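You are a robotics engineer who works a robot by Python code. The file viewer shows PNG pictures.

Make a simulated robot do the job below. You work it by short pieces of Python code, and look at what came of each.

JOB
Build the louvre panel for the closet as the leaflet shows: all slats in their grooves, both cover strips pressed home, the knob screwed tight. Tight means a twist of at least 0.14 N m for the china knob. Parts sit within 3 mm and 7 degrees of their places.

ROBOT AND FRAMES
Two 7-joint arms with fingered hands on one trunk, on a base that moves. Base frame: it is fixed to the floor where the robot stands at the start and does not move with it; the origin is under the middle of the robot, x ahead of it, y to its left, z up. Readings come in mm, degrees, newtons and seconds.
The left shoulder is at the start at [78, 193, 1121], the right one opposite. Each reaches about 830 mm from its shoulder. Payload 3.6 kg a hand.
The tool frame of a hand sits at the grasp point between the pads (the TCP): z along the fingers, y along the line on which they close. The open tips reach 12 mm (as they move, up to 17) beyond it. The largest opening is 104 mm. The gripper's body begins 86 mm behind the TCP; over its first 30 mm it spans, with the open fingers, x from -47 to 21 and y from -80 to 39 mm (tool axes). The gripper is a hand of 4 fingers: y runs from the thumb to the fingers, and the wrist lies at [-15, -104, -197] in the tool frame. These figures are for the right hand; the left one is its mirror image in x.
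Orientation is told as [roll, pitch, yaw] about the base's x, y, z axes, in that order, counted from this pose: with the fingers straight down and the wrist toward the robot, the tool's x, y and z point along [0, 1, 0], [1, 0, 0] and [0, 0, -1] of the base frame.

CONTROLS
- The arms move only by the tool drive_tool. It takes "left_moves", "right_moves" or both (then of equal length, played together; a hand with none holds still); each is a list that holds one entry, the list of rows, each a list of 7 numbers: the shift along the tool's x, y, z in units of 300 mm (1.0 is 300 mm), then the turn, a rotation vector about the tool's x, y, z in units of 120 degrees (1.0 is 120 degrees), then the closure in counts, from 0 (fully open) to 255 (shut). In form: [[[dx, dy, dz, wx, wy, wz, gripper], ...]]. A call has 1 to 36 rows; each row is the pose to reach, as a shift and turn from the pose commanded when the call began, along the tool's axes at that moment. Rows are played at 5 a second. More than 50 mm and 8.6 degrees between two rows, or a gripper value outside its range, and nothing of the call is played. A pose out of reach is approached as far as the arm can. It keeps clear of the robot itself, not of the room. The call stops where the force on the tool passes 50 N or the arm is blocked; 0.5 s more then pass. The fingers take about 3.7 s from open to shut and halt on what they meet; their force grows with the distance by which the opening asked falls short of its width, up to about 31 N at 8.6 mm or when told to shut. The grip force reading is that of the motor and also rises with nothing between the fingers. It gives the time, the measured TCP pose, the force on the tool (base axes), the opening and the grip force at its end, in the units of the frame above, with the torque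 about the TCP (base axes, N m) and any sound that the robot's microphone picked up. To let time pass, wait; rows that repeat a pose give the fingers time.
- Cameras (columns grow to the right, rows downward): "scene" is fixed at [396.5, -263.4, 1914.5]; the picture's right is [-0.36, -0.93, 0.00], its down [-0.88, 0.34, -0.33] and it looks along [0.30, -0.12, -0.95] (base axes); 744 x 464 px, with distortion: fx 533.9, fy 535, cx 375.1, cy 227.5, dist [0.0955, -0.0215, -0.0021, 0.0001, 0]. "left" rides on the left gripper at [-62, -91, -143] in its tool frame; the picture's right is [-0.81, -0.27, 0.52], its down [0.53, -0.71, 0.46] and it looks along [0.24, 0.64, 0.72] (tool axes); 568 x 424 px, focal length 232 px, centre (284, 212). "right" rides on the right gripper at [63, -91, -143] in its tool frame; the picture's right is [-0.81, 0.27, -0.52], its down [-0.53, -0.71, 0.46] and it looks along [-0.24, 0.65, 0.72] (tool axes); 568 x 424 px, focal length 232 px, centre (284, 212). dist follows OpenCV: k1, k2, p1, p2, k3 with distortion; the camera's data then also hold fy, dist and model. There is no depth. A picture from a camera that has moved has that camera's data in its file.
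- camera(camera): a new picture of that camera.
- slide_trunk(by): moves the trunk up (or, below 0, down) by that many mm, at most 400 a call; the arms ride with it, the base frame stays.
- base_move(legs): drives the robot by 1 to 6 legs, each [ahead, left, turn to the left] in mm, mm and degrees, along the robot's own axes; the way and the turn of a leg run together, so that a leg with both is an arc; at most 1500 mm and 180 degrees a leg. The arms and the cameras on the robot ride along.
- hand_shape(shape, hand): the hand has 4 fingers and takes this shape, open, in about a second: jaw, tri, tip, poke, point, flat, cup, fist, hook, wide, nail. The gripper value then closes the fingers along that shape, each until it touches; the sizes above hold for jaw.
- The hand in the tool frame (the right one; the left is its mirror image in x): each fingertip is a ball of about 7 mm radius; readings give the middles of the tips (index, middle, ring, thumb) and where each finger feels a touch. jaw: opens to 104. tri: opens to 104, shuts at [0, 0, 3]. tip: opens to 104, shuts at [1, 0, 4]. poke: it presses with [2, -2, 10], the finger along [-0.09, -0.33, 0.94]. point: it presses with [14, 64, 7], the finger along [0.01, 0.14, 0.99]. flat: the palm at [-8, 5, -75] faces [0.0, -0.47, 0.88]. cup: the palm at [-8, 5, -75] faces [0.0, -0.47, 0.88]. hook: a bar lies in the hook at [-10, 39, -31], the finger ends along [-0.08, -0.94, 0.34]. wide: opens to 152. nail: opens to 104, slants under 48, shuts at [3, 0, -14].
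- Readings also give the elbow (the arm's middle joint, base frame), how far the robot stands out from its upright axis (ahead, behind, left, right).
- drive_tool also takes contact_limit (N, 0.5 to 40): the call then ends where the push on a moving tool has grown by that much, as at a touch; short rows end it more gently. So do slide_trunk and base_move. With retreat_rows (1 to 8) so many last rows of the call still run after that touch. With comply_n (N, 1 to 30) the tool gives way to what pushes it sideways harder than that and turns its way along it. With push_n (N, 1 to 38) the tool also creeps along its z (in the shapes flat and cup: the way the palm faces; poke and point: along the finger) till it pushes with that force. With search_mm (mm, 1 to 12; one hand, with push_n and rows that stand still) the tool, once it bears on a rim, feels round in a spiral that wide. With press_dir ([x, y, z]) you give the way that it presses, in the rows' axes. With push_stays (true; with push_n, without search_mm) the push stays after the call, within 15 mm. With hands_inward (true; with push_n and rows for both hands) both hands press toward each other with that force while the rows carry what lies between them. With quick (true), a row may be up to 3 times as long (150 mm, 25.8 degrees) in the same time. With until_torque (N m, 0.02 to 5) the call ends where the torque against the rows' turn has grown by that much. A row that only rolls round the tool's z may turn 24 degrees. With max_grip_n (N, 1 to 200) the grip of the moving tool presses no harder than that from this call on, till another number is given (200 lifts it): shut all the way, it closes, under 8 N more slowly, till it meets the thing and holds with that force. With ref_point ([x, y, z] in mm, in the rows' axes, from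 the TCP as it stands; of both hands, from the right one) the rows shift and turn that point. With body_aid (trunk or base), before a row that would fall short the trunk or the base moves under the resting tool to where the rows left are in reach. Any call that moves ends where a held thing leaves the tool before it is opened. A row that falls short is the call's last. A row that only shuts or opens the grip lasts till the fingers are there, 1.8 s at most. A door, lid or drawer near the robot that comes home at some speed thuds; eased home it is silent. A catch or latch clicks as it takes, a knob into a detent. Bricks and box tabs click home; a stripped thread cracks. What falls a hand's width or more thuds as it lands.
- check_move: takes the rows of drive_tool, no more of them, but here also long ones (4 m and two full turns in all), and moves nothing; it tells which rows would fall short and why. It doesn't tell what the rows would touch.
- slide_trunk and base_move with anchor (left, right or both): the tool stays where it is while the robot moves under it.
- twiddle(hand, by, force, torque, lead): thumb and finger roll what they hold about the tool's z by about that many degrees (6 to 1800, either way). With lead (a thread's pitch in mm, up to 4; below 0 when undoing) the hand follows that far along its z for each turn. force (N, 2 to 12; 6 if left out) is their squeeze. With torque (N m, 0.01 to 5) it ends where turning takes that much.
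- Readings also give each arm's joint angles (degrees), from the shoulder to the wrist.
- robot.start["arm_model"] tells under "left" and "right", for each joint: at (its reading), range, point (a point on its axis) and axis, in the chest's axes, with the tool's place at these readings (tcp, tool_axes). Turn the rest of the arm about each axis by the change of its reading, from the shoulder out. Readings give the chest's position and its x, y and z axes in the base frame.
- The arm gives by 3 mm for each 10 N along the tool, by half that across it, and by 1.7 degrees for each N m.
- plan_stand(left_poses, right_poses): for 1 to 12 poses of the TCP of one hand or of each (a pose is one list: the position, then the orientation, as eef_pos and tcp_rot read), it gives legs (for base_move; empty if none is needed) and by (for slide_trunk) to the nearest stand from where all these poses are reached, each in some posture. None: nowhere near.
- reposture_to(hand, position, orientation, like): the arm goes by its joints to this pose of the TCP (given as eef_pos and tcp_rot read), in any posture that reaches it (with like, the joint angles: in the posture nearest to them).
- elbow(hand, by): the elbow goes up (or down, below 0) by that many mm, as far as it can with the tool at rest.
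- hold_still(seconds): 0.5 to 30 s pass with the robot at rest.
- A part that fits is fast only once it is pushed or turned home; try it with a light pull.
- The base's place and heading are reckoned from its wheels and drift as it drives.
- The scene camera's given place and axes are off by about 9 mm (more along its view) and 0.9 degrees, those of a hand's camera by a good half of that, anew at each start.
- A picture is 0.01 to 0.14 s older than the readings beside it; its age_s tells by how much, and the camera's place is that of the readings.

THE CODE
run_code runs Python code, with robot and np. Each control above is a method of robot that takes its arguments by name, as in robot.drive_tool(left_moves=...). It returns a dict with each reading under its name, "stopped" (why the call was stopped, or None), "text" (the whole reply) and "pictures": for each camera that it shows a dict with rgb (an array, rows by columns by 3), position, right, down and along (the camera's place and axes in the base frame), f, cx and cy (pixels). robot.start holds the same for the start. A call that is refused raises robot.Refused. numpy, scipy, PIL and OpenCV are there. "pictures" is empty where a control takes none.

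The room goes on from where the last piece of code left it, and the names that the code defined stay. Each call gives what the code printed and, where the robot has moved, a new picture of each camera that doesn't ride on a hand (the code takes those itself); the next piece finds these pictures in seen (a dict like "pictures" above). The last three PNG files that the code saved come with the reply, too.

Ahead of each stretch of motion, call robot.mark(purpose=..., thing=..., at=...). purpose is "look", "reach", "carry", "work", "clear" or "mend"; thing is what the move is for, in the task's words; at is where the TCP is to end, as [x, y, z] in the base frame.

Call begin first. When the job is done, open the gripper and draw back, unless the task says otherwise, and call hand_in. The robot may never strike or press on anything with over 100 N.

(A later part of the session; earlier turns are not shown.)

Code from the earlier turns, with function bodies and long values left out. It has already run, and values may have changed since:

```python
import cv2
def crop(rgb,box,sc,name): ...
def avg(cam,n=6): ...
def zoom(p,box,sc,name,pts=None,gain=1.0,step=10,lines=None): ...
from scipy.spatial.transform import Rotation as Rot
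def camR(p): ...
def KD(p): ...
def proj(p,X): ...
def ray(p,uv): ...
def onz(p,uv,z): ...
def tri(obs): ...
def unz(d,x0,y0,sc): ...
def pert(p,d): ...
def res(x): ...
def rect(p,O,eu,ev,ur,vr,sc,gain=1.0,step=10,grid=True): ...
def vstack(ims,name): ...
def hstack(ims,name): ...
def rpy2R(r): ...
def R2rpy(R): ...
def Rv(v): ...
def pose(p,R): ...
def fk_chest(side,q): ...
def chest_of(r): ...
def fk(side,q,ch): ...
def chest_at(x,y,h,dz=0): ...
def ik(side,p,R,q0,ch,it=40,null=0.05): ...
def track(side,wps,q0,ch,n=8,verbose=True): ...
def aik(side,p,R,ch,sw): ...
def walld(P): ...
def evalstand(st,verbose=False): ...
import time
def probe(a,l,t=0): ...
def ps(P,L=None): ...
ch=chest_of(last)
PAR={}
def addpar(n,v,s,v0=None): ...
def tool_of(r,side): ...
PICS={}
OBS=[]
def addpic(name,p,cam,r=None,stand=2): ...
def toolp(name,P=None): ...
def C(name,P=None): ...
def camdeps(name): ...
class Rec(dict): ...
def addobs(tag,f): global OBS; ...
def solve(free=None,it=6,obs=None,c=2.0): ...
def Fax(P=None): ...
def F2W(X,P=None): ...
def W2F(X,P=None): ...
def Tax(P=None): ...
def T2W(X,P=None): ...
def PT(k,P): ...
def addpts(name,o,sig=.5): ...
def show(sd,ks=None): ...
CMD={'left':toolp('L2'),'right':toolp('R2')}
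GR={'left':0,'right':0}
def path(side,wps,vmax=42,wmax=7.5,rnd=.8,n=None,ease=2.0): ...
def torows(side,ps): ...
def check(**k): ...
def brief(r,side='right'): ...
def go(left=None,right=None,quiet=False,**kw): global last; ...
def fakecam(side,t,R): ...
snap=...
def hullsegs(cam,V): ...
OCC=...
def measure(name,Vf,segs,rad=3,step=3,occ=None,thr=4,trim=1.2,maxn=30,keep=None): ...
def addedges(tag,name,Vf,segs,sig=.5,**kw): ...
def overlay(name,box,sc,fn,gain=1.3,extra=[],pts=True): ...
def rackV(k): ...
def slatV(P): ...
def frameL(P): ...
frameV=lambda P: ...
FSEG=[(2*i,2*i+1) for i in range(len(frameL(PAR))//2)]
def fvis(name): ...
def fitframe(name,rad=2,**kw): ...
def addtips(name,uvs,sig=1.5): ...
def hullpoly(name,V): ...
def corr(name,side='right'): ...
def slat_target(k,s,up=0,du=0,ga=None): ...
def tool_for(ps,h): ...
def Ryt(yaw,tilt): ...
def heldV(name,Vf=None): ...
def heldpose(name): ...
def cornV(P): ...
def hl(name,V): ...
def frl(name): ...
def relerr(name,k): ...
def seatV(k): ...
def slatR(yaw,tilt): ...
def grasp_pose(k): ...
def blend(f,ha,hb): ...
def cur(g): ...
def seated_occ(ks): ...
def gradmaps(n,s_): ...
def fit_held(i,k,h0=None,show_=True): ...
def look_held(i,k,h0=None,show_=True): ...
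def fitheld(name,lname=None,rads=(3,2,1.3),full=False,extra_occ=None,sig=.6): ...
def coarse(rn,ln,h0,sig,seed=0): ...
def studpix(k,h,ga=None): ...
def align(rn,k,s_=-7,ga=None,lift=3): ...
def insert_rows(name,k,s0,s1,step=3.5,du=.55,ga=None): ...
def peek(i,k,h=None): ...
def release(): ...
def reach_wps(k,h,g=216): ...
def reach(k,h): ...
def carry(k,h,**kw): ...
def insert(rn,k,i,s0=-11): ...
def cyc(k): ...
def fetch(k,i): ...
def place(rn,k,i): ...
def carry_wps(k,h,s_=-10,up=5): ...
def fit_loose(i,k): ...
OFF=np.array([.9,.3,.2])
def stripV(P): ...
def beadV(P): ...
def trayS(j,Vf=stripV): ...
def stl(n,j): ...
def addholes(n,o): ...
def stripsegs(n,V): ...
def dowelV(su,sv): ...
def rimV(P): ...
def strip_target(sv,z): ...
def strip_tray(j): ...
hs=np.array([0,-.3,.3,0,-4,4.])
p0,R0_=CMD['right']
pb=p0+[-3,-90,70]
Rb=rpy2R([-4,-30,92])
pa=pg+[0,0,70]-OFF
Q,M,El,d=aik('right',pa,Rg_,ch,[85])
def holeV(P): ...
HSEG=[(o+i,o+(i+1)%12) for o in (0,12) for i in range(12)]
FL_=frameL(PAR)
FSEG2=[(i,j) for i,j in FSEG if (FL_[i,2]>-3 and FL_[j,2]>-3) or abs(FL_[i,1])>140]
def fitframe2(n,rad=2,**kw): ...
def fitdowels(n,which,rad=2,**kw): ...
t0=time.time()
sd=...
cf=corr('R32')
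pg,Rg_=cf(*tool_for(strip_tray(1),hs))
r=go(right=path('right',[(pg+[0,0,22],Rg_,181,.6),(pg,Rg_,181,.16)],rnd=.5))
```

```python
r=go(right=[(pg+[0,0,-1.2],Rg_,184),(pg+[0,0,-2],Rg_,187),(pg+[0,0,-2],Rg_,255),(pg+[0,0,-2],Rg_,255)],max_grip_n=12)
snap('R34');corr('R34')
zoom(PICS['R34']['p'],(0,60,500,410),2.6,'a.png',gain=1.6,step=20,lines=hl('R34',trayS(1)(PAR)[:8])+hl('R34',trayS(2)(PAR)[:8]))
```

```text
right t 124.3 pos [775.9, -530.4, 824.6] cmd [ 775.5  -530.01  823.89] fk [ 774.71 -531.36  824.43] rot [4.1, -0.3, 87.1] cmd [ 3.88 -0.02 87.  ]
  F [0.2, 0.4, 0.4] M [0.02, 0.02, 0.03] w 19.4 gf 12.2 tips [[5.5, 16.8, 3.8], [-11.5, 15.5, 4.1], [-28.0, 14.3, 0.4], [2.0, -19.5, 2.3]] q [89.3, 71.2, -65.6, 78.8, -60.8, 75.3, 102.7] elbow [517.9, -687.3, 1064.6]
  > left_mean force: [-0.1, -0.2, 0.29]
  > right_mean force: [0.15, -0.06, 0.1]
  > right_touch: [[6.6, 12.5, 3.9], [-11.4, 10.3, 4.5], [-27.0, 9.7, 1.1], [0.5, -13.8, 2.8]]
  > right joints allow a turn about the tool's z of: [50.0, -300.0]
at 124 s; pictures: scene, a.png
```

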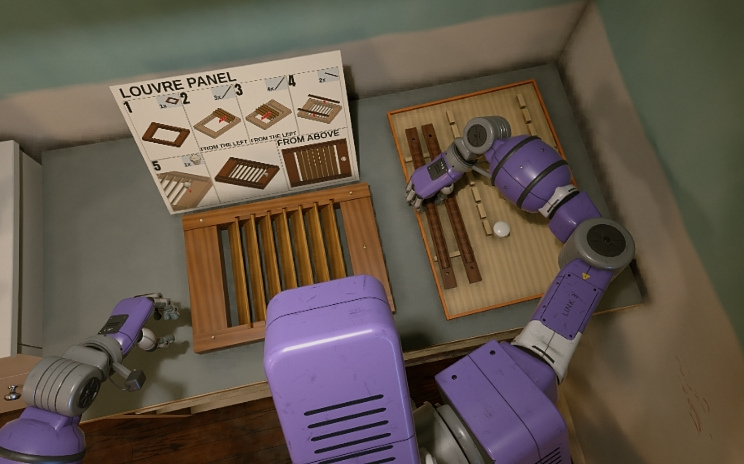

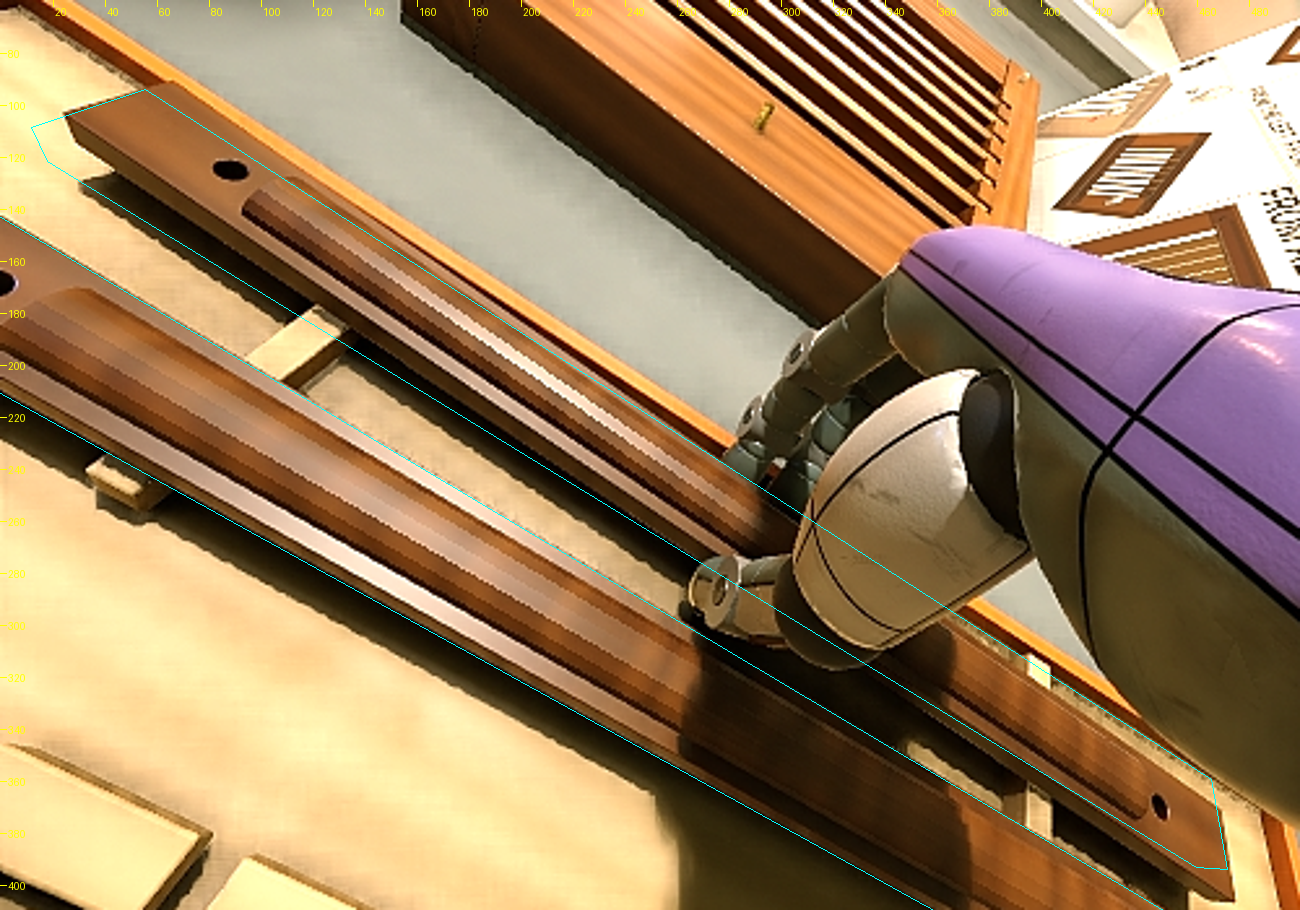

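```python
def findholes(n,Vf,rad=14):
    """dark blob centres nearest to the predicted holes"""
    g=PICS[n]['p']['rgb'].astype(np.float32)[...,0];out=[]
    for uv,s_ in zip(proj(C(n),Vf(PAR)[8:10]),(3.2,2.3)):
        lg=np.log(g+12);d=cv2.GaussianBlur(lg,(0,0),s_*1.6)-cv2.GaussianBlur(lg,(0,0),s_*.8)
        b=cv2.GaussianBlur(lg,(0,0),s_);xx=cv2.Sobel(b,cv2.CV_32F,2,0);yy=cv2.Sobel(b,cv2.CV_32F,0,2);xy=cv2.Sobel(b,cv2.CV_32F,1,1);d=(xx*yy-xy*xy)*(xx+yy>0)
        Y,X=np.mgrid[:424,:568];d=d*((X-uv[0])**2+(Y-uv[1])**2<rad**2);y,x=np.unravel_index(d.argmax(),d.shape);out.append((x,y))
    return np.array(out,float)
def fit_strip(i,h0,sv=None,left=True,uv=None,rad=18,placed=()):
    rn,ln='R%d'%i,'L%d'%i;addpar('h_'+rn,h0,[1.5,1.5,1.5,3,3,3]);Vf=heldV(rn,stripV);PAR['e_'+rn][:]=0
    uv=findholes(rn,Vf,rad) if uv is None else np.array(uv);print('holes',uv.tolist())
    addobs('tmp',lambda P:(proj(C(rn,P),Vf(P)[8:10])-uv).ravel()/.5);solve(['h_'+rn],it=10,obs=OBS[-1:],c=100);OBS.pop()
    for rd in (2.5,1.8,1.3):
        for n in (rn,ln) if left else (rn,):
            oc=[];t,R=toolp(rn)
            if n==ln: oc=[hullpoly(n,t+np.array([[x,y,z] for x in (-42,22) for y,z in ((28,14),(-30,12),(55,-40),(-70,-60),(40,-130),(-90,-130))])@R.T)]
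            V=Vf(PAR);bd=hullpoly(n,heldV(rn,beadV)(PAR))
            addedges('held',n,Vf,stripsegs(n,V),rad=rd,occ=oc+[bd],maxn=24,step=2,sig=.8 if n==rn else 1.2)
            if n==rn: addedges('hho',n,heldV(rn,holeV),HSEG,rad=rd,trim=.05,sig=.5)
            if sv is not None:
                oc=oc+[bd,hullpoly(n,V[:8])]+[hullpoly(n,np.r_[stripV(PAR),beadV(PAR)]@strip_target(s_,0)[1].T+strip_target(s_,0)[0]) for s_ in placed]
                fitframe2(n,min(rd,2),sig=.8 if n==rn else 1.2,occ=oc)
                fitdowels(n,[(a,b) for a in (1,-1) for b in (1,-1) if b not in placed],min(rd,1.8),occ=oc)
        sd=solve(['h_'+rn,'e_'+rn]+(['e_'+ln] if left else []),it=4)
    show(sd);print('res',[(o['tag'],len(o['f'](PAR)),round(float(np.median(abs(o['f'](PAR)))),2)) for o in OBS if o['tag'].endswith(('@'+rn,'@'+ln))])
    if sv is not None:
        c,R=heldpose(rn);e=[W2F(c+R@[sx*160,0,PAR['Cd'][2]])-[-sx*160,sv*PAR['dw'][1],0] for sx in (1,-1)]
        print('hole-dowel (u,v,height) left',e[0],'right',e[1],'rot',Rot.from_matrix(strip_target(sv,0)[1].T@R).as_rotvec(degrees=True));return np.array(e)
fit_strip(34,[0,-1,-1.2,0,-4,6.3],left=False)
hsk=PAR['h_R34'].copy()
def strip_carry(sv,h,zh=21):
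    p0,R0_=CMD['right'];ph,Rh=tool_for(strip_target(sv,zh),h);ph=ph-OFF
    w=[(p0+[0,0,14],R0_,255,.3),(p0+[0,0,58],R0_,255,.6)];a=Rot.from_matrix(Rh@R0_.T).as_rotvec()
    f0,f1=W2F(p0),W2F(ph)
    for f,fr,fv in ((.3,.38,.2),(.6,.74,.5),(.85,.96,.82)):
        w.append((F2W([f0[0]+(f1[0]-f0[0])*f,f0[1]+(f1[1]-f0[1])*fv,50]),Rot.from_rotvec(a*fr).as_matrix()@R0_))
    return path('right',w+[(ph+[0,0,14],Rh,255,.7),(ph,Rh,255,.35)],wmax=6.5,vmax=36)
pr=strip_carry(1,hsk);t=check(right=pr);print(len(pr),t)
if 'short' not in t and abs(hsk[5]-6.3)<2:
    robot.mark(purpose='carry',thing='cover strip',at=pr[-1][0].tolist());r=go(right=pr)
    snap('R35');snap('L35','left');corr('R35');addpar('h_R35',hsk,3)
    zoom(PICS['R35']['p'],(0,0,568,424),2.4,'a.png',gain=1.4,step=50,lines=hl('R35',heldV('R35',stripV)(PAR)[:8])+frl('R35'));zoom(PICS['L35']['p'],(230,0,568,300),3.4,'b.png',step=20)
```

```text
holes [[88.0, 125.0], [445.0, 369.0]]
h_R34 [ 0.98 -1.11 -1.23  0.   -4.24  6.52] +- [0.36 0.11 0.12 0.5  0.11 0.07]
e_R34 [ 0.  0.  0.  0. -0.  0.] +- [0.7  0.7  0.7  0.06 0.06 0.06]
res [('held@R34', 109, 0.16), ('hho@R34', 30, 0.24)]
22 right hand would fall short: row 15, 16, 17, 18, 19, 20, 21, 22 (row 15: joint 5, 7 at its end (1 is at the shoulder); short by 8.0 mm and 2.0 degrees; another posture of the arm reaches the last pose; with body_aid the robot looks for a place from which the rows are in reach)
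right fingertips at the last pose, as now bent (base frame): [[896.0, -215.0, 866.0], [895.0, -232.0, 865.0], [892.0, -249.0, 866.0], [859.0, -219.0, 866.0]]
at 124 s; pictures: scene
```

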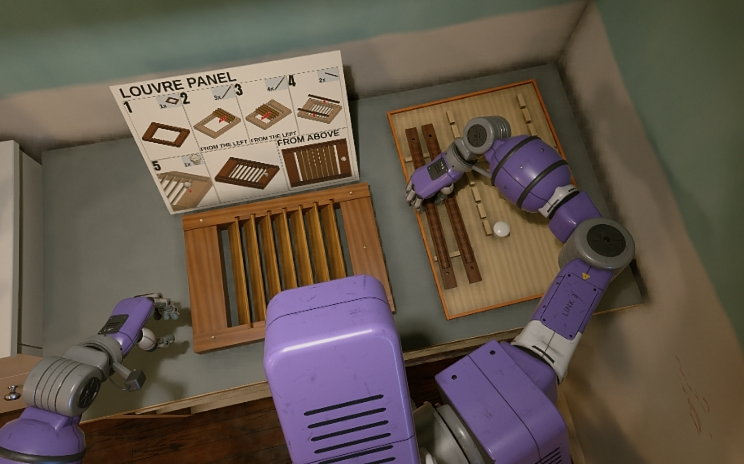

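```python
def strip_target(sv,z): return F2W([0,sv*PAR['dw'][1],PAR['Cd'][2]+z]),rpy2R([0,0,PAR['F'][3]+(180 if sv<0 else 0)])
def strip_carry(sv,h,zh=21):
    p0,R0_=CMD['right'];ph,Rh=tool_for(strip_target(sv,zh),h);ph=ph-OFF
    w=[(p0+[0,0,14],R0_,255,.3),(p0+[0,0,58],R0_,255,.6)];a=Rot.from_matrix(Rh@R0_.T).as_rotvec()
    f0,f1=W2F(p0),W2F(ph)
    for f,fr,fv in (((.3,.38,.2),(.6,.74,.5),(.85,.96,.82)) if sv>0 else ((.22,.25,.42),(.55,.6,.76),(.85,.9,.95))):
        w.append((F2W([f0[0]+(f1[0]-f0[0])*f,f0[1]+(f1[1]-f0[1])*fv,50]),Rot.from_rotvec(a*fr).as_matrix()@R0_))
    return path('right',w+[(ph+[0,0,14],Rh,255,.7),(ph,Rh,255,.35)],wmax=6.5,vmax=36)
pr=strip_carry(-1,hsk);print(len(pr),check(right=pr+[(*tool_for(strip_target(-1,0),hsk),255)]))
for p,R,g in pr[::2]+pr[-1:]:
    Q,M,El,d=aik('right',p,R,ch,[80,100])
    print(np.round(W2F((stripV(PAR)[[0,2]]@Rv(hsk[3:]).T+hsk[:3])@R.T+p)).tolist(),np.round(Q[1]).astype(int).tolist())
```

```text
21 every row is in reach
right fingertips at the last pose, as now bent (base frame): [[616.0, -184.0, 845.0], [618.0, -167.0, 844.0], [621.0, -150.0, 846.0], [653.0, -180.0, 846.0]]
[[311.0, -118.0, -13.0], [338.0, 262.0, -11.0]] [[77, 68, -47, 79, -68, 80, 106], [112, 72, -96, 79, -51, 69, 99]]
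[[311.0, -119.0, 13.0], [337.0, 261.0, 16.0]] [[82, 70, -49, 81, -67, 82, 108], [121, 73, -102, 81, -50, 71, 101]]
[[312.0, -137.0, 41.0], [306.0, 244.0, 44.0]] [[86, 72, -52, 86, -65, 84, 110], [131, 74, -110, 86, -49, 72, 102]]
[[314.0, -176.0, 48.0], [227.0, 195.0, 50.0]] [[88, 71, -54, 97, -64, 86, 110], [134, 73, -113, 97, -49, 73, 101]]
[[312.0, -198.0, 50.0], [144.0, 144.0, 52.0]] [[94, 67, -61, 103, -63, 88, 109], [133, 68, -111, 103, -50, 74, 100]]
[[304.0, -202.0, 51.0], [64.0, 93.0, 52.0]] [[100, 59, -69, 106, -63, 89, 107], [130, 60, -108, 106, -50, 75, 98]]
[[289.0, -197.0, 51.0], [-11.0, 38.0, 52.0]] [[104, 50, -74, 106, -63, 91, 105], [128, 50, -106, 106, -50, 77, 95]]
[[265.0, -179.0, 51.0], [-80.0, -18.0, 51.0]] [[108, 39, -78, 103, -62, 94, 101], [127, 39, -104, 103, -50, 80, 92]]
[[232.0, -157.0, 50.0], [-140.0, -72.0, 50.0]] [[110, 27, -81, 96, -62, 97, 95], [126, 27, -102, 96, -50, 84, 87]]
[[196.0, -140.0, 40.0], [-183.0, -107.0, 40.0]] [[110, 18, -83, 89, -64, 99, 90], [124, 17, -102, 89, -50, 87, 82]]
[[190.0, -138.0, 30.0], [-190.0, -112.0, 30.0]] [[109, 16, -84, 87, -65, 99, 88], [123, 16, -102, 87, -51, 87, 81]]
[[190.0, -138.0, 30.0], [-190.0, -112.0, 30.0]] [[109, 16, -84, 87, -65, 99, 88], [123, 16, -102, 87, -51, 87, 81]]
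at 124 s; pictures: scene
```

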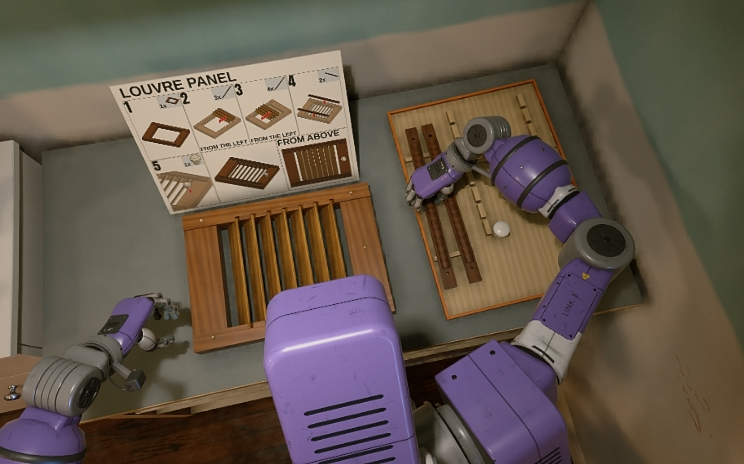

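```python
def strip_carry(sv,h,zh=21):
    p0,R0_=CMD['right'];ph,Rh=tool_for(strip_target(sv,zh),h);ph=ph-OFF
    w=[(p0+[0,0,14],R0_,255,.3),(p0+[0,0,58],R0_,255,.6)];a=Rot.from_matrix(Rh@R0_.T).as_rotvec()
    f0,f1=W2F(p0),W2F(ph)
    for f,fr,fv in (((.3,.38,.2),(.6,.74,.5),(.85,.96,.82)) if sv>0 else ((.2,.22,.48),(.55,.6,.82),(.85,.9,.96))):
        w.append((F2W([f0[0]+(f1[0]-f0[0])*f,f0[1]+(f1[1]-f0[1])*fv,50]),Rot.from_rotvec(a*fr).as_matrix()@R0_))
    return path('right',w+[(ph+[0,0,14],Rh,255,.7),(ph,Rh,255,.35)],wmax=6.5,vmax=36)
pr=strip_carry(-1,hsk,19);t=check(right=pr);print(len(pr),t)
if 'short' not in t:
    robot.mark(purpose='carry',thing='cover strip',at=pr[-1][0].tolist());r=go(right=pr)
    snap('R35');snap('L35','left');corr('R35');addpar('h_R35',hsk,3)
    zoom(PICS['R35']['p'],(0,0,568,424),2.4,'a.png',gain=1.4,step=50,lines=hl('R35',heldV('R35',stripV)(PAR)[:8]));zoom(PICS['L35']['p'],(250,40,568,360),3.4,'b.png',step=20,lines=hl('L35',heldV('R35',stripV)(PAR)[:8]))
```

```text
22 every row is in reach
right fingertips at the last pose, as now bent (base frame): [[615.0, -184.0, 864.0], [617.0, -167.0, 863.0], [620.0, -150.0, 864.0], [652.0, -181.0, 864.0]]
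right t 129.1 pos [632.6, -177.8, 866.1] cmd [ 632.45 -178.48  867.37] fk [ 631.48 -179.44  866.5 ] rot [4.2, -0.3, 177.1] cmd [  4.23  -0.24 177.14]
  F [0.6, 0.7, 0.7] M [0.01, -0.01, 0.01] w 19.4 gf 12.2 tips [[5.5, 16.8, 3.8], [-11.2, 16.1, 2.9], [-27.0, 13.2, 0.5], [-0.2, -19.4, 2.7]] q [107.1, 16.4, -81.3, 87.8, -66.7, 100.7, 89.2] elbow [660.9, -434.6, 1047.2]
  > right_touch: [[6.2, 12.3, 4.6], [-10.0, 11.0, 2.5], [-27.4, 8.4, 1.2], [0.7, -14.9, 2.8]]
  > right joints allow a turn about the tool's z of: [80.0, -260.0]
at 129 s; pictures: scene, a.png, b.png
```

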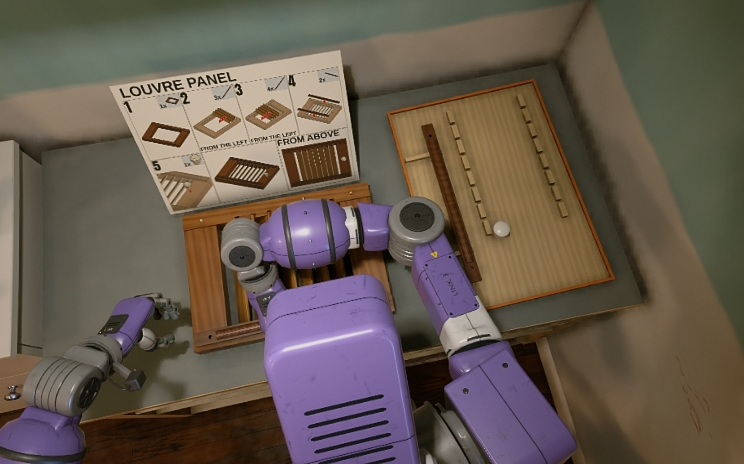

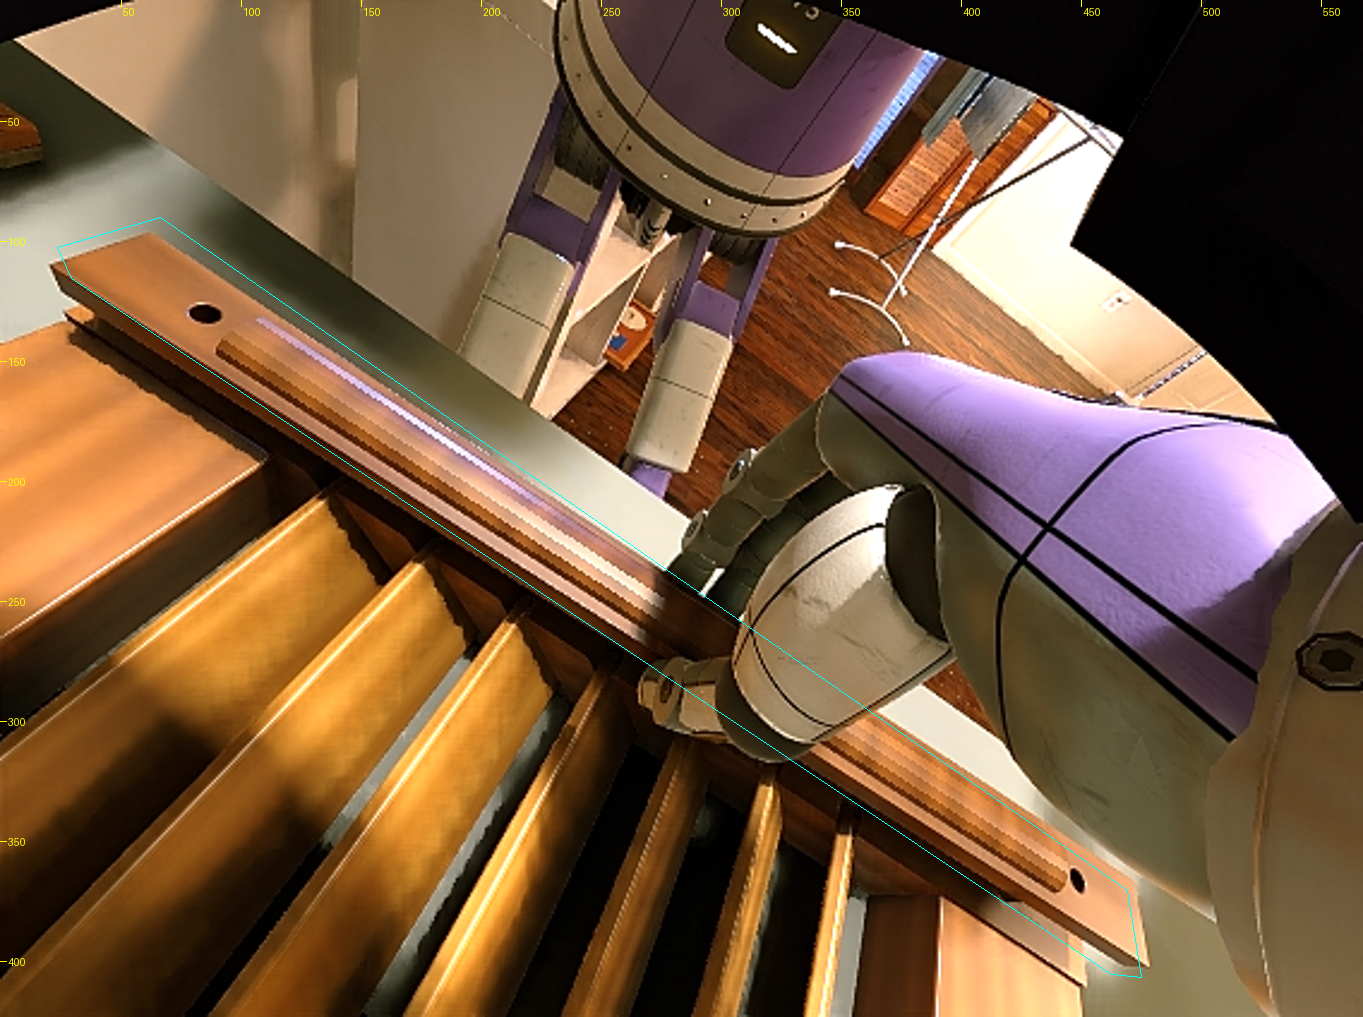

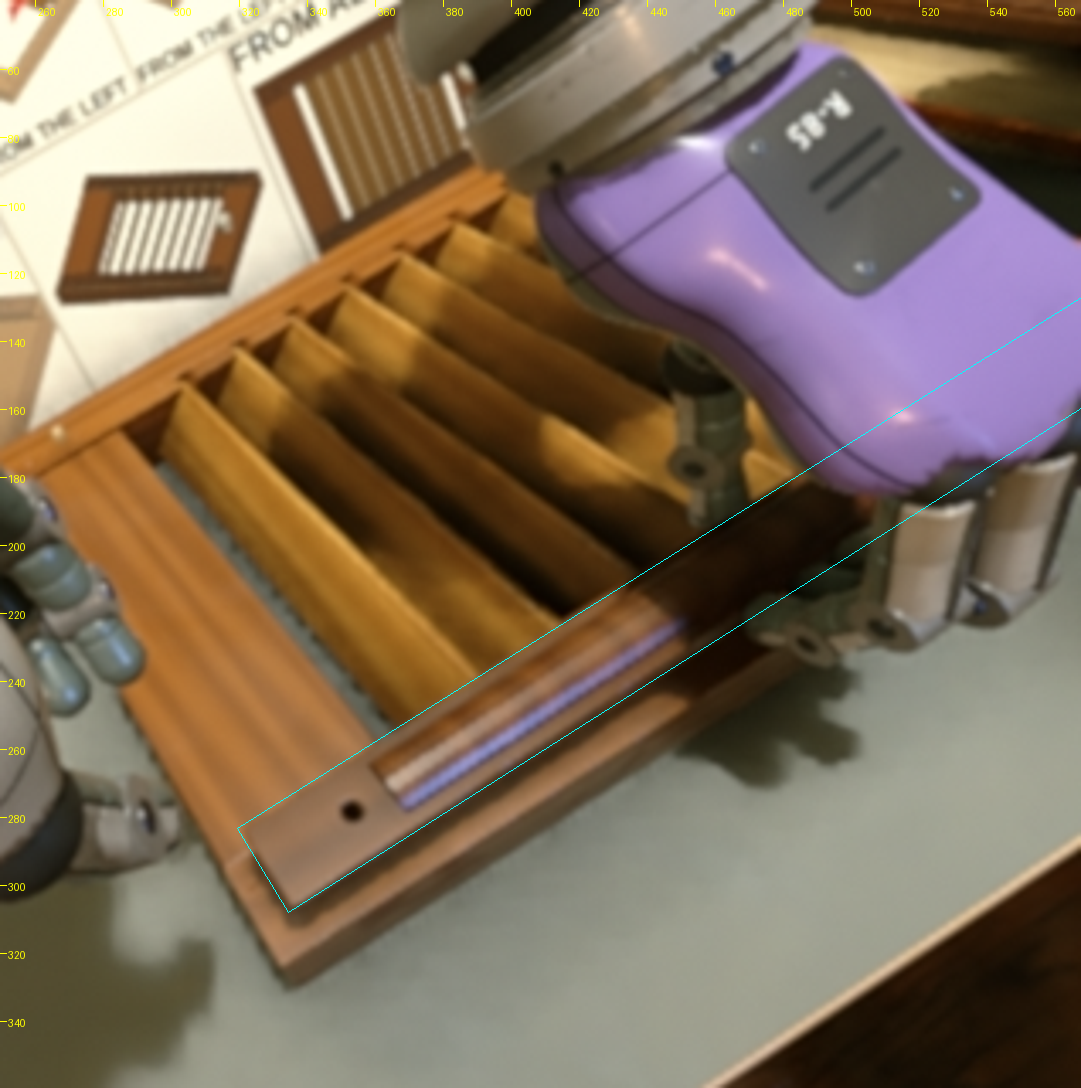

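```python
def fit_strip(i,h0,sv=None,left=True,uv=None,rad=18,placed=(),lhole=True):
    rn,ln='R%d'%i,'L%d'%i;addpar('h_'+rn,h0,[1.5,1.5,1.5,3,3,3]);Vf=heldV(rn,stripV);PAR['e_'+rn][:]=0
    uv=findholes(rn,Vf,rad) if uv is None else np.array(uv);print('holes',uv.tolist())
    jl=0 if (sv or 1)>0 else 1
    ul=findholes(ln,Vf,8)[jl] if left and lhole else None;print(ul)
    addobs('tmp',lambda P:np.r_[(proj(C(rn,P),Vf(P)[8:10])-uv).ravel(),(proj(C(ln,P),Vf(P)[8+jl])[0]-ul) if ul is not None else []]/.5);solve(['h_'+rn],it=10,obs=OBS[-1:],c=100);OBS.pop();print('init',PAR['h_'+rn])
    for rd in (2.5,1.8,1.3):
        for n in (rn,ln) if left else (rn,):
            oc=[];t,R=toolp(rn)
            if n==ln: oc=[hullpoly(n,t+np.array([[x,y,z] for x in (-45,22) for y,z in ((28,14),(-30,12),(58,-30),(-70,-60),(45,-100),(-90,-130),(0,-190))])@R.T)]
            V=Vf(PAR);bd=hullpoly(n,heldV(rn,beadV)(PAR))
            addedges('held',n,Vf,stripsegs(n,V),rad=rd,occ=oc+[bd],maxn=24,step=2,sig=.8 if n==rn else 1.0)
            addedges('hho',n,heldV(rn,holeV),HSEG,rad=rd,trim=.05,sig=.5 if n==rn else .8,occ=oc)
            if sv is not None:
                oc=oc+[bd,hullpoly(n,V[:8])]+[hullpoly(n,np.r_[stripV(PAR),beadV(PAR)]@strip_target(s_,0)[1].T+strip_target(s_,0)[0]) for s_ in placed]
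                fitframe2(n,min(rd,2),sig=.8 if n==rn else 1.0,occ=oc)
                fitdowels(n,[(a,b) for a in (1,-1) for b in (1,-1) if b not in placed],min(rd,1.8),occ=oc)
        sd=solve(['h_'+rn,'e_'+rn]+(['e_'+ln] if left else []),it=4)
    show(sd);print('res',[(o['tag'],len(o['f'](PAR)),round(float(np.median(abs(o['f'](PAR)))),2)) for o in OBS if o['tag'].endswith(('@'+rn,'@'+ln))])
    if sv is not None:
        c,R=heldpose(rn);e=sorted([W2F(c+R@[sx*160,0,PAR['Cd'][2]]) for sx in (1,-1)],key=lambda a:a[0]);e=np.array(e)-[[-160,sv*PAR['dw'][1],0],[160,sv*PAR['dw'][1],0]]
        print('hole-dowel (u,v,height) left',e[0],'right',e[1],'rot',Rot.from_matrix(strip_target(sv,0)[1].T@R).as_rotvec(degrees=True));return e
e=fit_strip(35,hsk,-1)
overlay('R35',(0,80,180,280),5,'a.png',gain=1.5);overlay('R35',(330,300,500,424),7,'b.png',gain=1.5);overlay('L35',(290,210,430,340),7,'c.png',gain=1.3)
```

```text
holes [[87.0, 131.0], [448.0, 366.0]]
[353. 278.]
init [ 1.8  -0.48 -0.15  0.11 -5.74  5.92]
h_R35 [ 1.08 -1.34 -1.03 -0.02 -5.29  5.59] +- [0.21 0.08 0.09 0.51 0.07 0.05]
e_R35 [ 0.07 -1.13 -0.81  0.    0.01 -0.01] +- [0.1  0.13 0.13 0.05 0.06 0.04]
e_L35 [ 0.03  0.05 -0.29 -0.01  0.    0.01] +- [0.22 0.21 0.4  0.06 0.06 0.05]
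res [('held@R35', 103, 0.14), ('hho@R35', 30, 0.18), ('fr@R35', 117, 0.14), ('dw-1-1@R35', 7, 0.08), ('held@L35', 50, 0.41), ('hho@L35', 12, 0.75), ('fr@L35', 110, 0.24), ('dw-11@L35', 14, 0.44)]
hole-dowel (u,v,height) left [ 1.43 -3.09 19.7 ] right [ 1.33  2.02 13.62] rot [-0.17 -1.09 -0.92]
at 129 s; pictures: a.png, b.png, c.png
```

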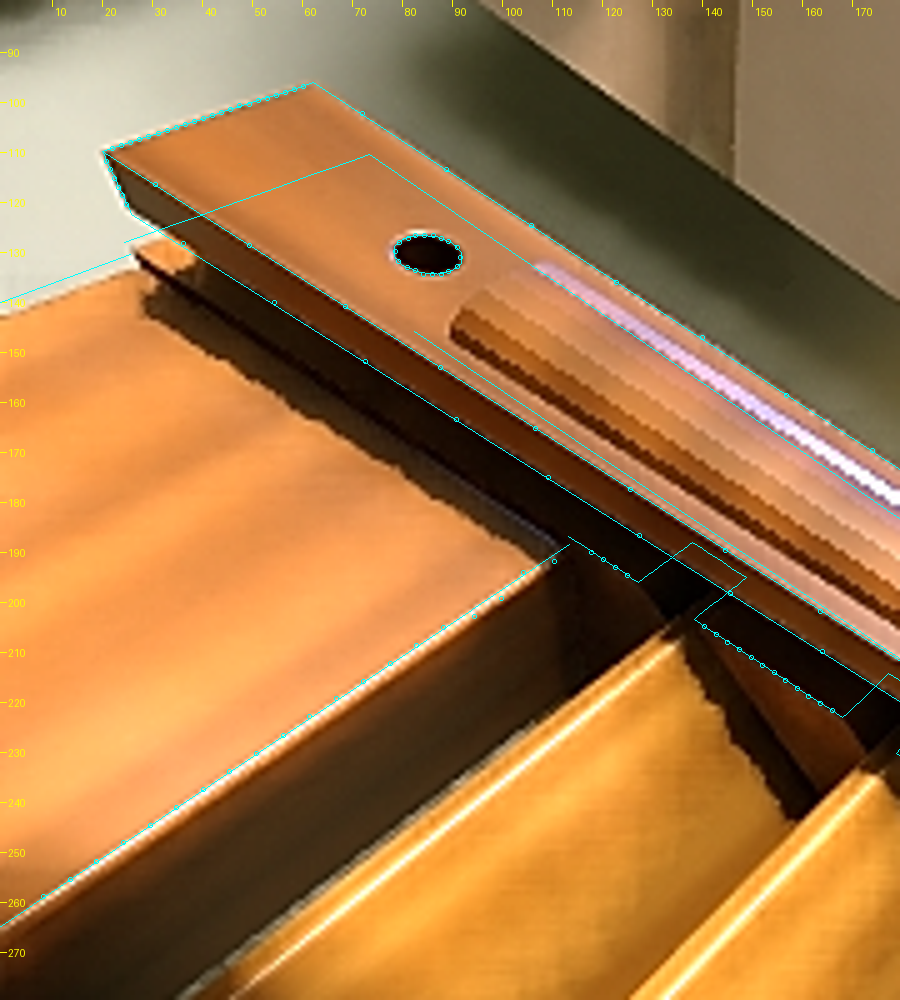

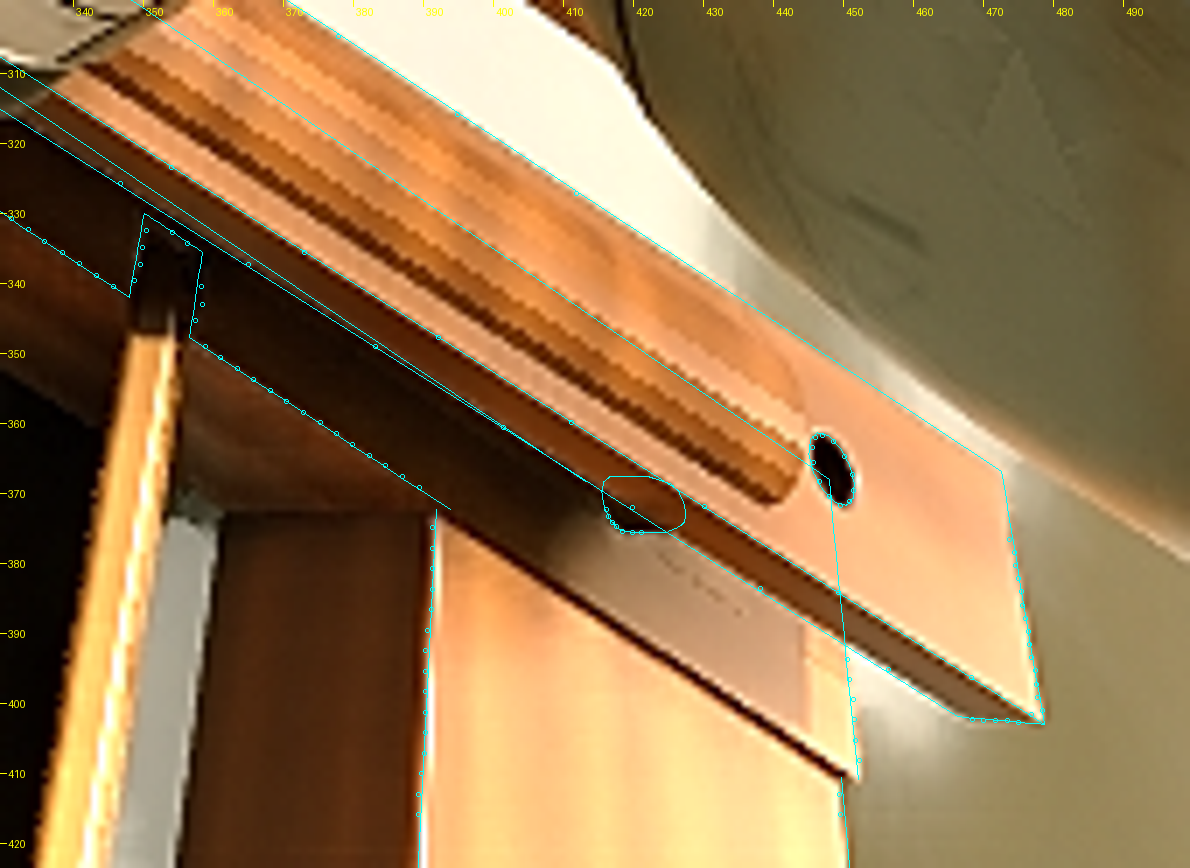

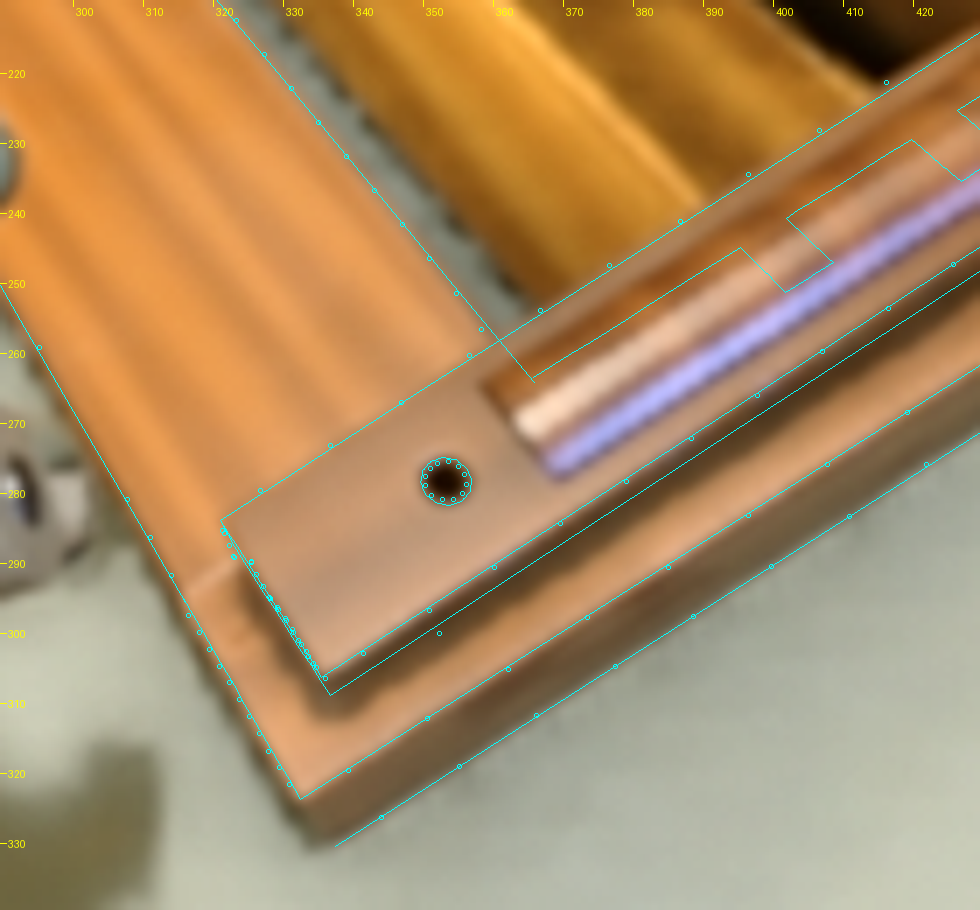

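```python
def strip_rows(rn,sv,zs,d=(0,0,0)):
    cf=corr(rn);out=[]
    for z in zs:
        c,R=strip_target(sv,z);out.append((*cf(*tool_for((c+Fax()[1]@np.array(d,float),R),PAR['h_'+rn])),GR['right']))
    return out
pr=strip_rows('R35',-1,[15,12,10.3,10])
robot.mark(purpose='carry',thing='cover strip',at=pr[-1][0].tolist());r=go(right=pr)
def snap2(i): snap('R%d'%i);snap('L%d'%i,'left');corr('R%d'%i)
snap2(36);e=fit_strip(36,PAR['h_R35'],-1)
overlay('R36',(0,70,500,424),2.7,'a.png',gain=1.5,pts=False);overlay('L36',(290,210,430,340),5,'c.png',gain=1.3,pts=False)
```

```text
right t 130.1 pos [633.0, -177.0, 860.4] cmd [ 633.22 -177.02  860.69] fk [ 632.26 -177.78  860.85] rot [5.4, -0.1, 176.2] cmd [  5.33  -0.19 176.21]
  F [0.0, 0.5, -1.2] M [0.01, 0.02, 0.02] w 19.4 gf 12.1 tips [[5.5, 16.8, 3.8], [-11.2, 16.1, 2.9], [-27.0, 13.2, 0.5], [-0.2, -19.4, 2.7]] q [106.9, 15.6, -82.0, 86.6, -67.2, 100.6, 89.9] elbow [662.1, -428.5, 1046.4]
  > right_touch: [[6.2, 12.3, 3.9], [-9.0, 10.4, 2.1], [-26.9, 9.0, 0.8], [0.0, -15.0, 2.9]]
  > right joints allow a turn about the tool's z of: [80.0, -260.0]
holes [[86.0, 131.0], [448.0, 366.0]]
[350. 279.]
init [ 1.27 -1.05 -0.52 -0.02 -5.48  5.7 ]
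h_R36 [ 0.76 -1.4  -1.11 -0.05 -5.19  5.53] +- [0.21 0.08 0.09 0.51 0.07 0.05]
e_R36 [ 0.55 -0.84 -1.23 -0.08  0.02 -0.08] +- [0.1  0.12 0.11 0.05 0.06 0.04]
e_L36 [ 0.12 -0.02 -0.21  0.    0.01  0.03] +- [0.22 0.21 0.4  0.06 0.06 0.05]
res [('held@R36', 103, 0.13), ('hho@R36', 30, 0.15), ('fr@R36', 121, 0.22), ('held@L36', 55, 0.28), ('hho@L36', 12, 0.71), ('fr@L36', 107, 0.23), ('dw-11@L36', 12, 0.4)]
hole-dowel (u,v,height) left [-0.12  0.34 11.6 ] right [-0.12  0.49 12.86] rot [ 0.08  0.22 -0.03]
at 130 s; pictures: scene, a.png, c.png
```

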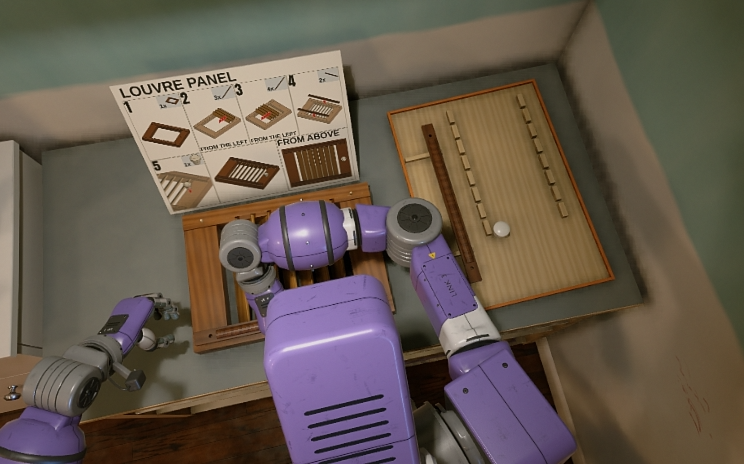

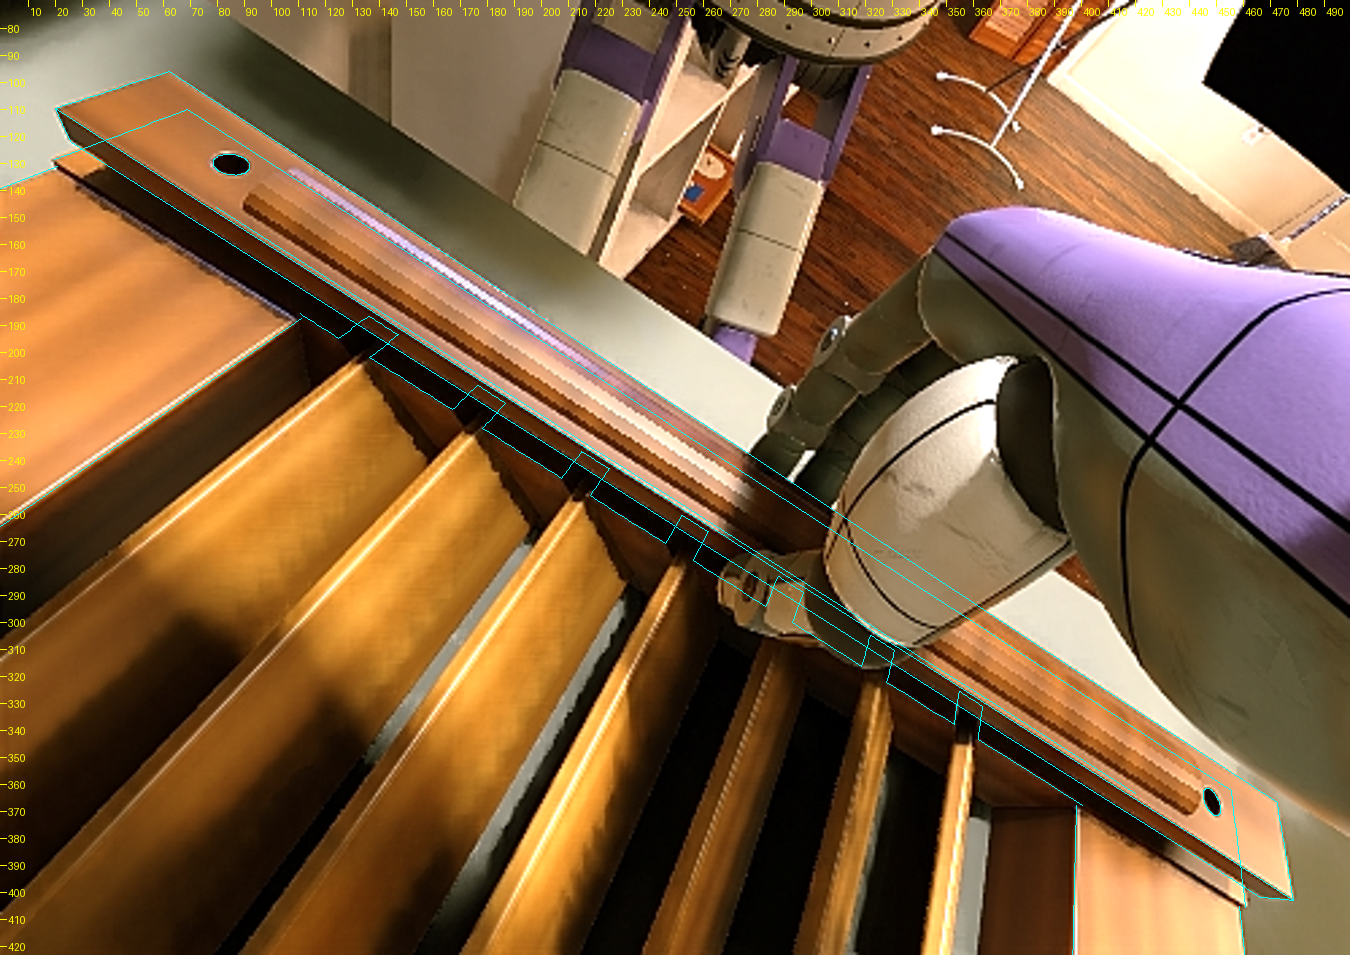

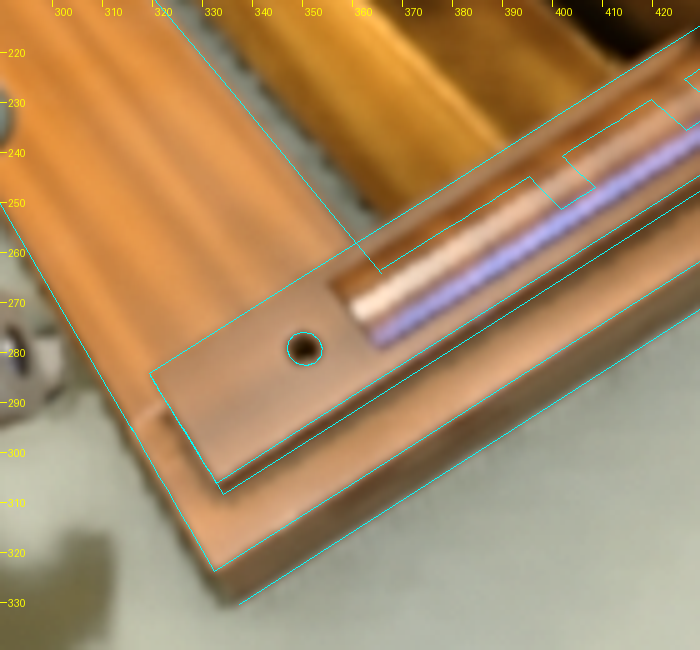

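```python
pr=strip_rows('R36',-1,[10.5,9,7.5,6,4.5,3.3])
robot.mark(purpose='carry',thing='cover strip',at=pr[-1][0].tolist());r=go(right=pr,contact_limit=5)
snap2(37);e=fit_strip(37,PAR['h_R36'],-1)
overlay('R37',(0,70,500,424),2.7,'a.png',gain=1.5,pts=False);zoom(PICS['L37']['p'],(290,210,430,340),6,'c.png',gain=1.3)
```

```text
right t 131.6 pos [633.1, -177.1, 852.1] cmd [ 632.81 -177.11  851.76] fk [ 631.99 -178.42  851.9 ] rot [5.3, -0.2, 176.1] cmd [  5.1   -0.25 176.19]
  F [0.2, -0.6, 0.8] M [0.05, 0.03, 0.02] w 19.5 gf 12.0 tips [[5.5, 16.8, 3.8], [-11.2, 16.1, 2.9], [-27.0, 13.2, 0.5], [-0.2, -19.4, 2.7]] q [106.1, 15.7, -82.5, 86.4, -68.0, 100.0, 89.2] elbow [660.1, -428.6, 1044.2]
  > right_touch: [[5.6, 12.9, 4.0], [-11.9, 11.2, 4.5], [-26.6, 9.4, 1.2], [-0.1, -14.9, 3.2]]
  > right joints allow a turn about the tool's z of: [80.0, -270.0]
holes [[86.0, 131.0], [448.0, 366.0]]
[351. 281.]
init [ 1.67 -1.01 -0.41 -0.04 -5.63  5.81]
h_R37 [ 0.89 -1.33 -1.04 -0.12 -5.28  5.58] +- [0.21 0.08 0.09 0.51 0.07 0.05]
e_R37 [ 0.02 -0.71  0.23 -0.04  0.01  0.07] +- [0.1  0.13 0.12 0.05 0.06 0.04]
e_L37 [ 0.33  0.16 -0.39  0.    0.02  0.02] +- [0.22 0.21 0.4  0.06 0.06 0.05]
res [('held@R37', 103, 0.12), ('hho@R37', 30, 0.18), ('fr@R37', 113, 0.07), ('held@L37', 56, 0.25), ('hho@L37', 12, 0.56), ('fr@L37', 108, 0.25), ('dw-11@L37', 17, 0.35)]
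hole-dowel (u,v,height) left [ 0.57 -0.17  3.22] right [ 0.57 -0.02  3.63] rot [-0.03  0.07 -0.03]
at 132 s; pictures: scene, a.png, c.png
```

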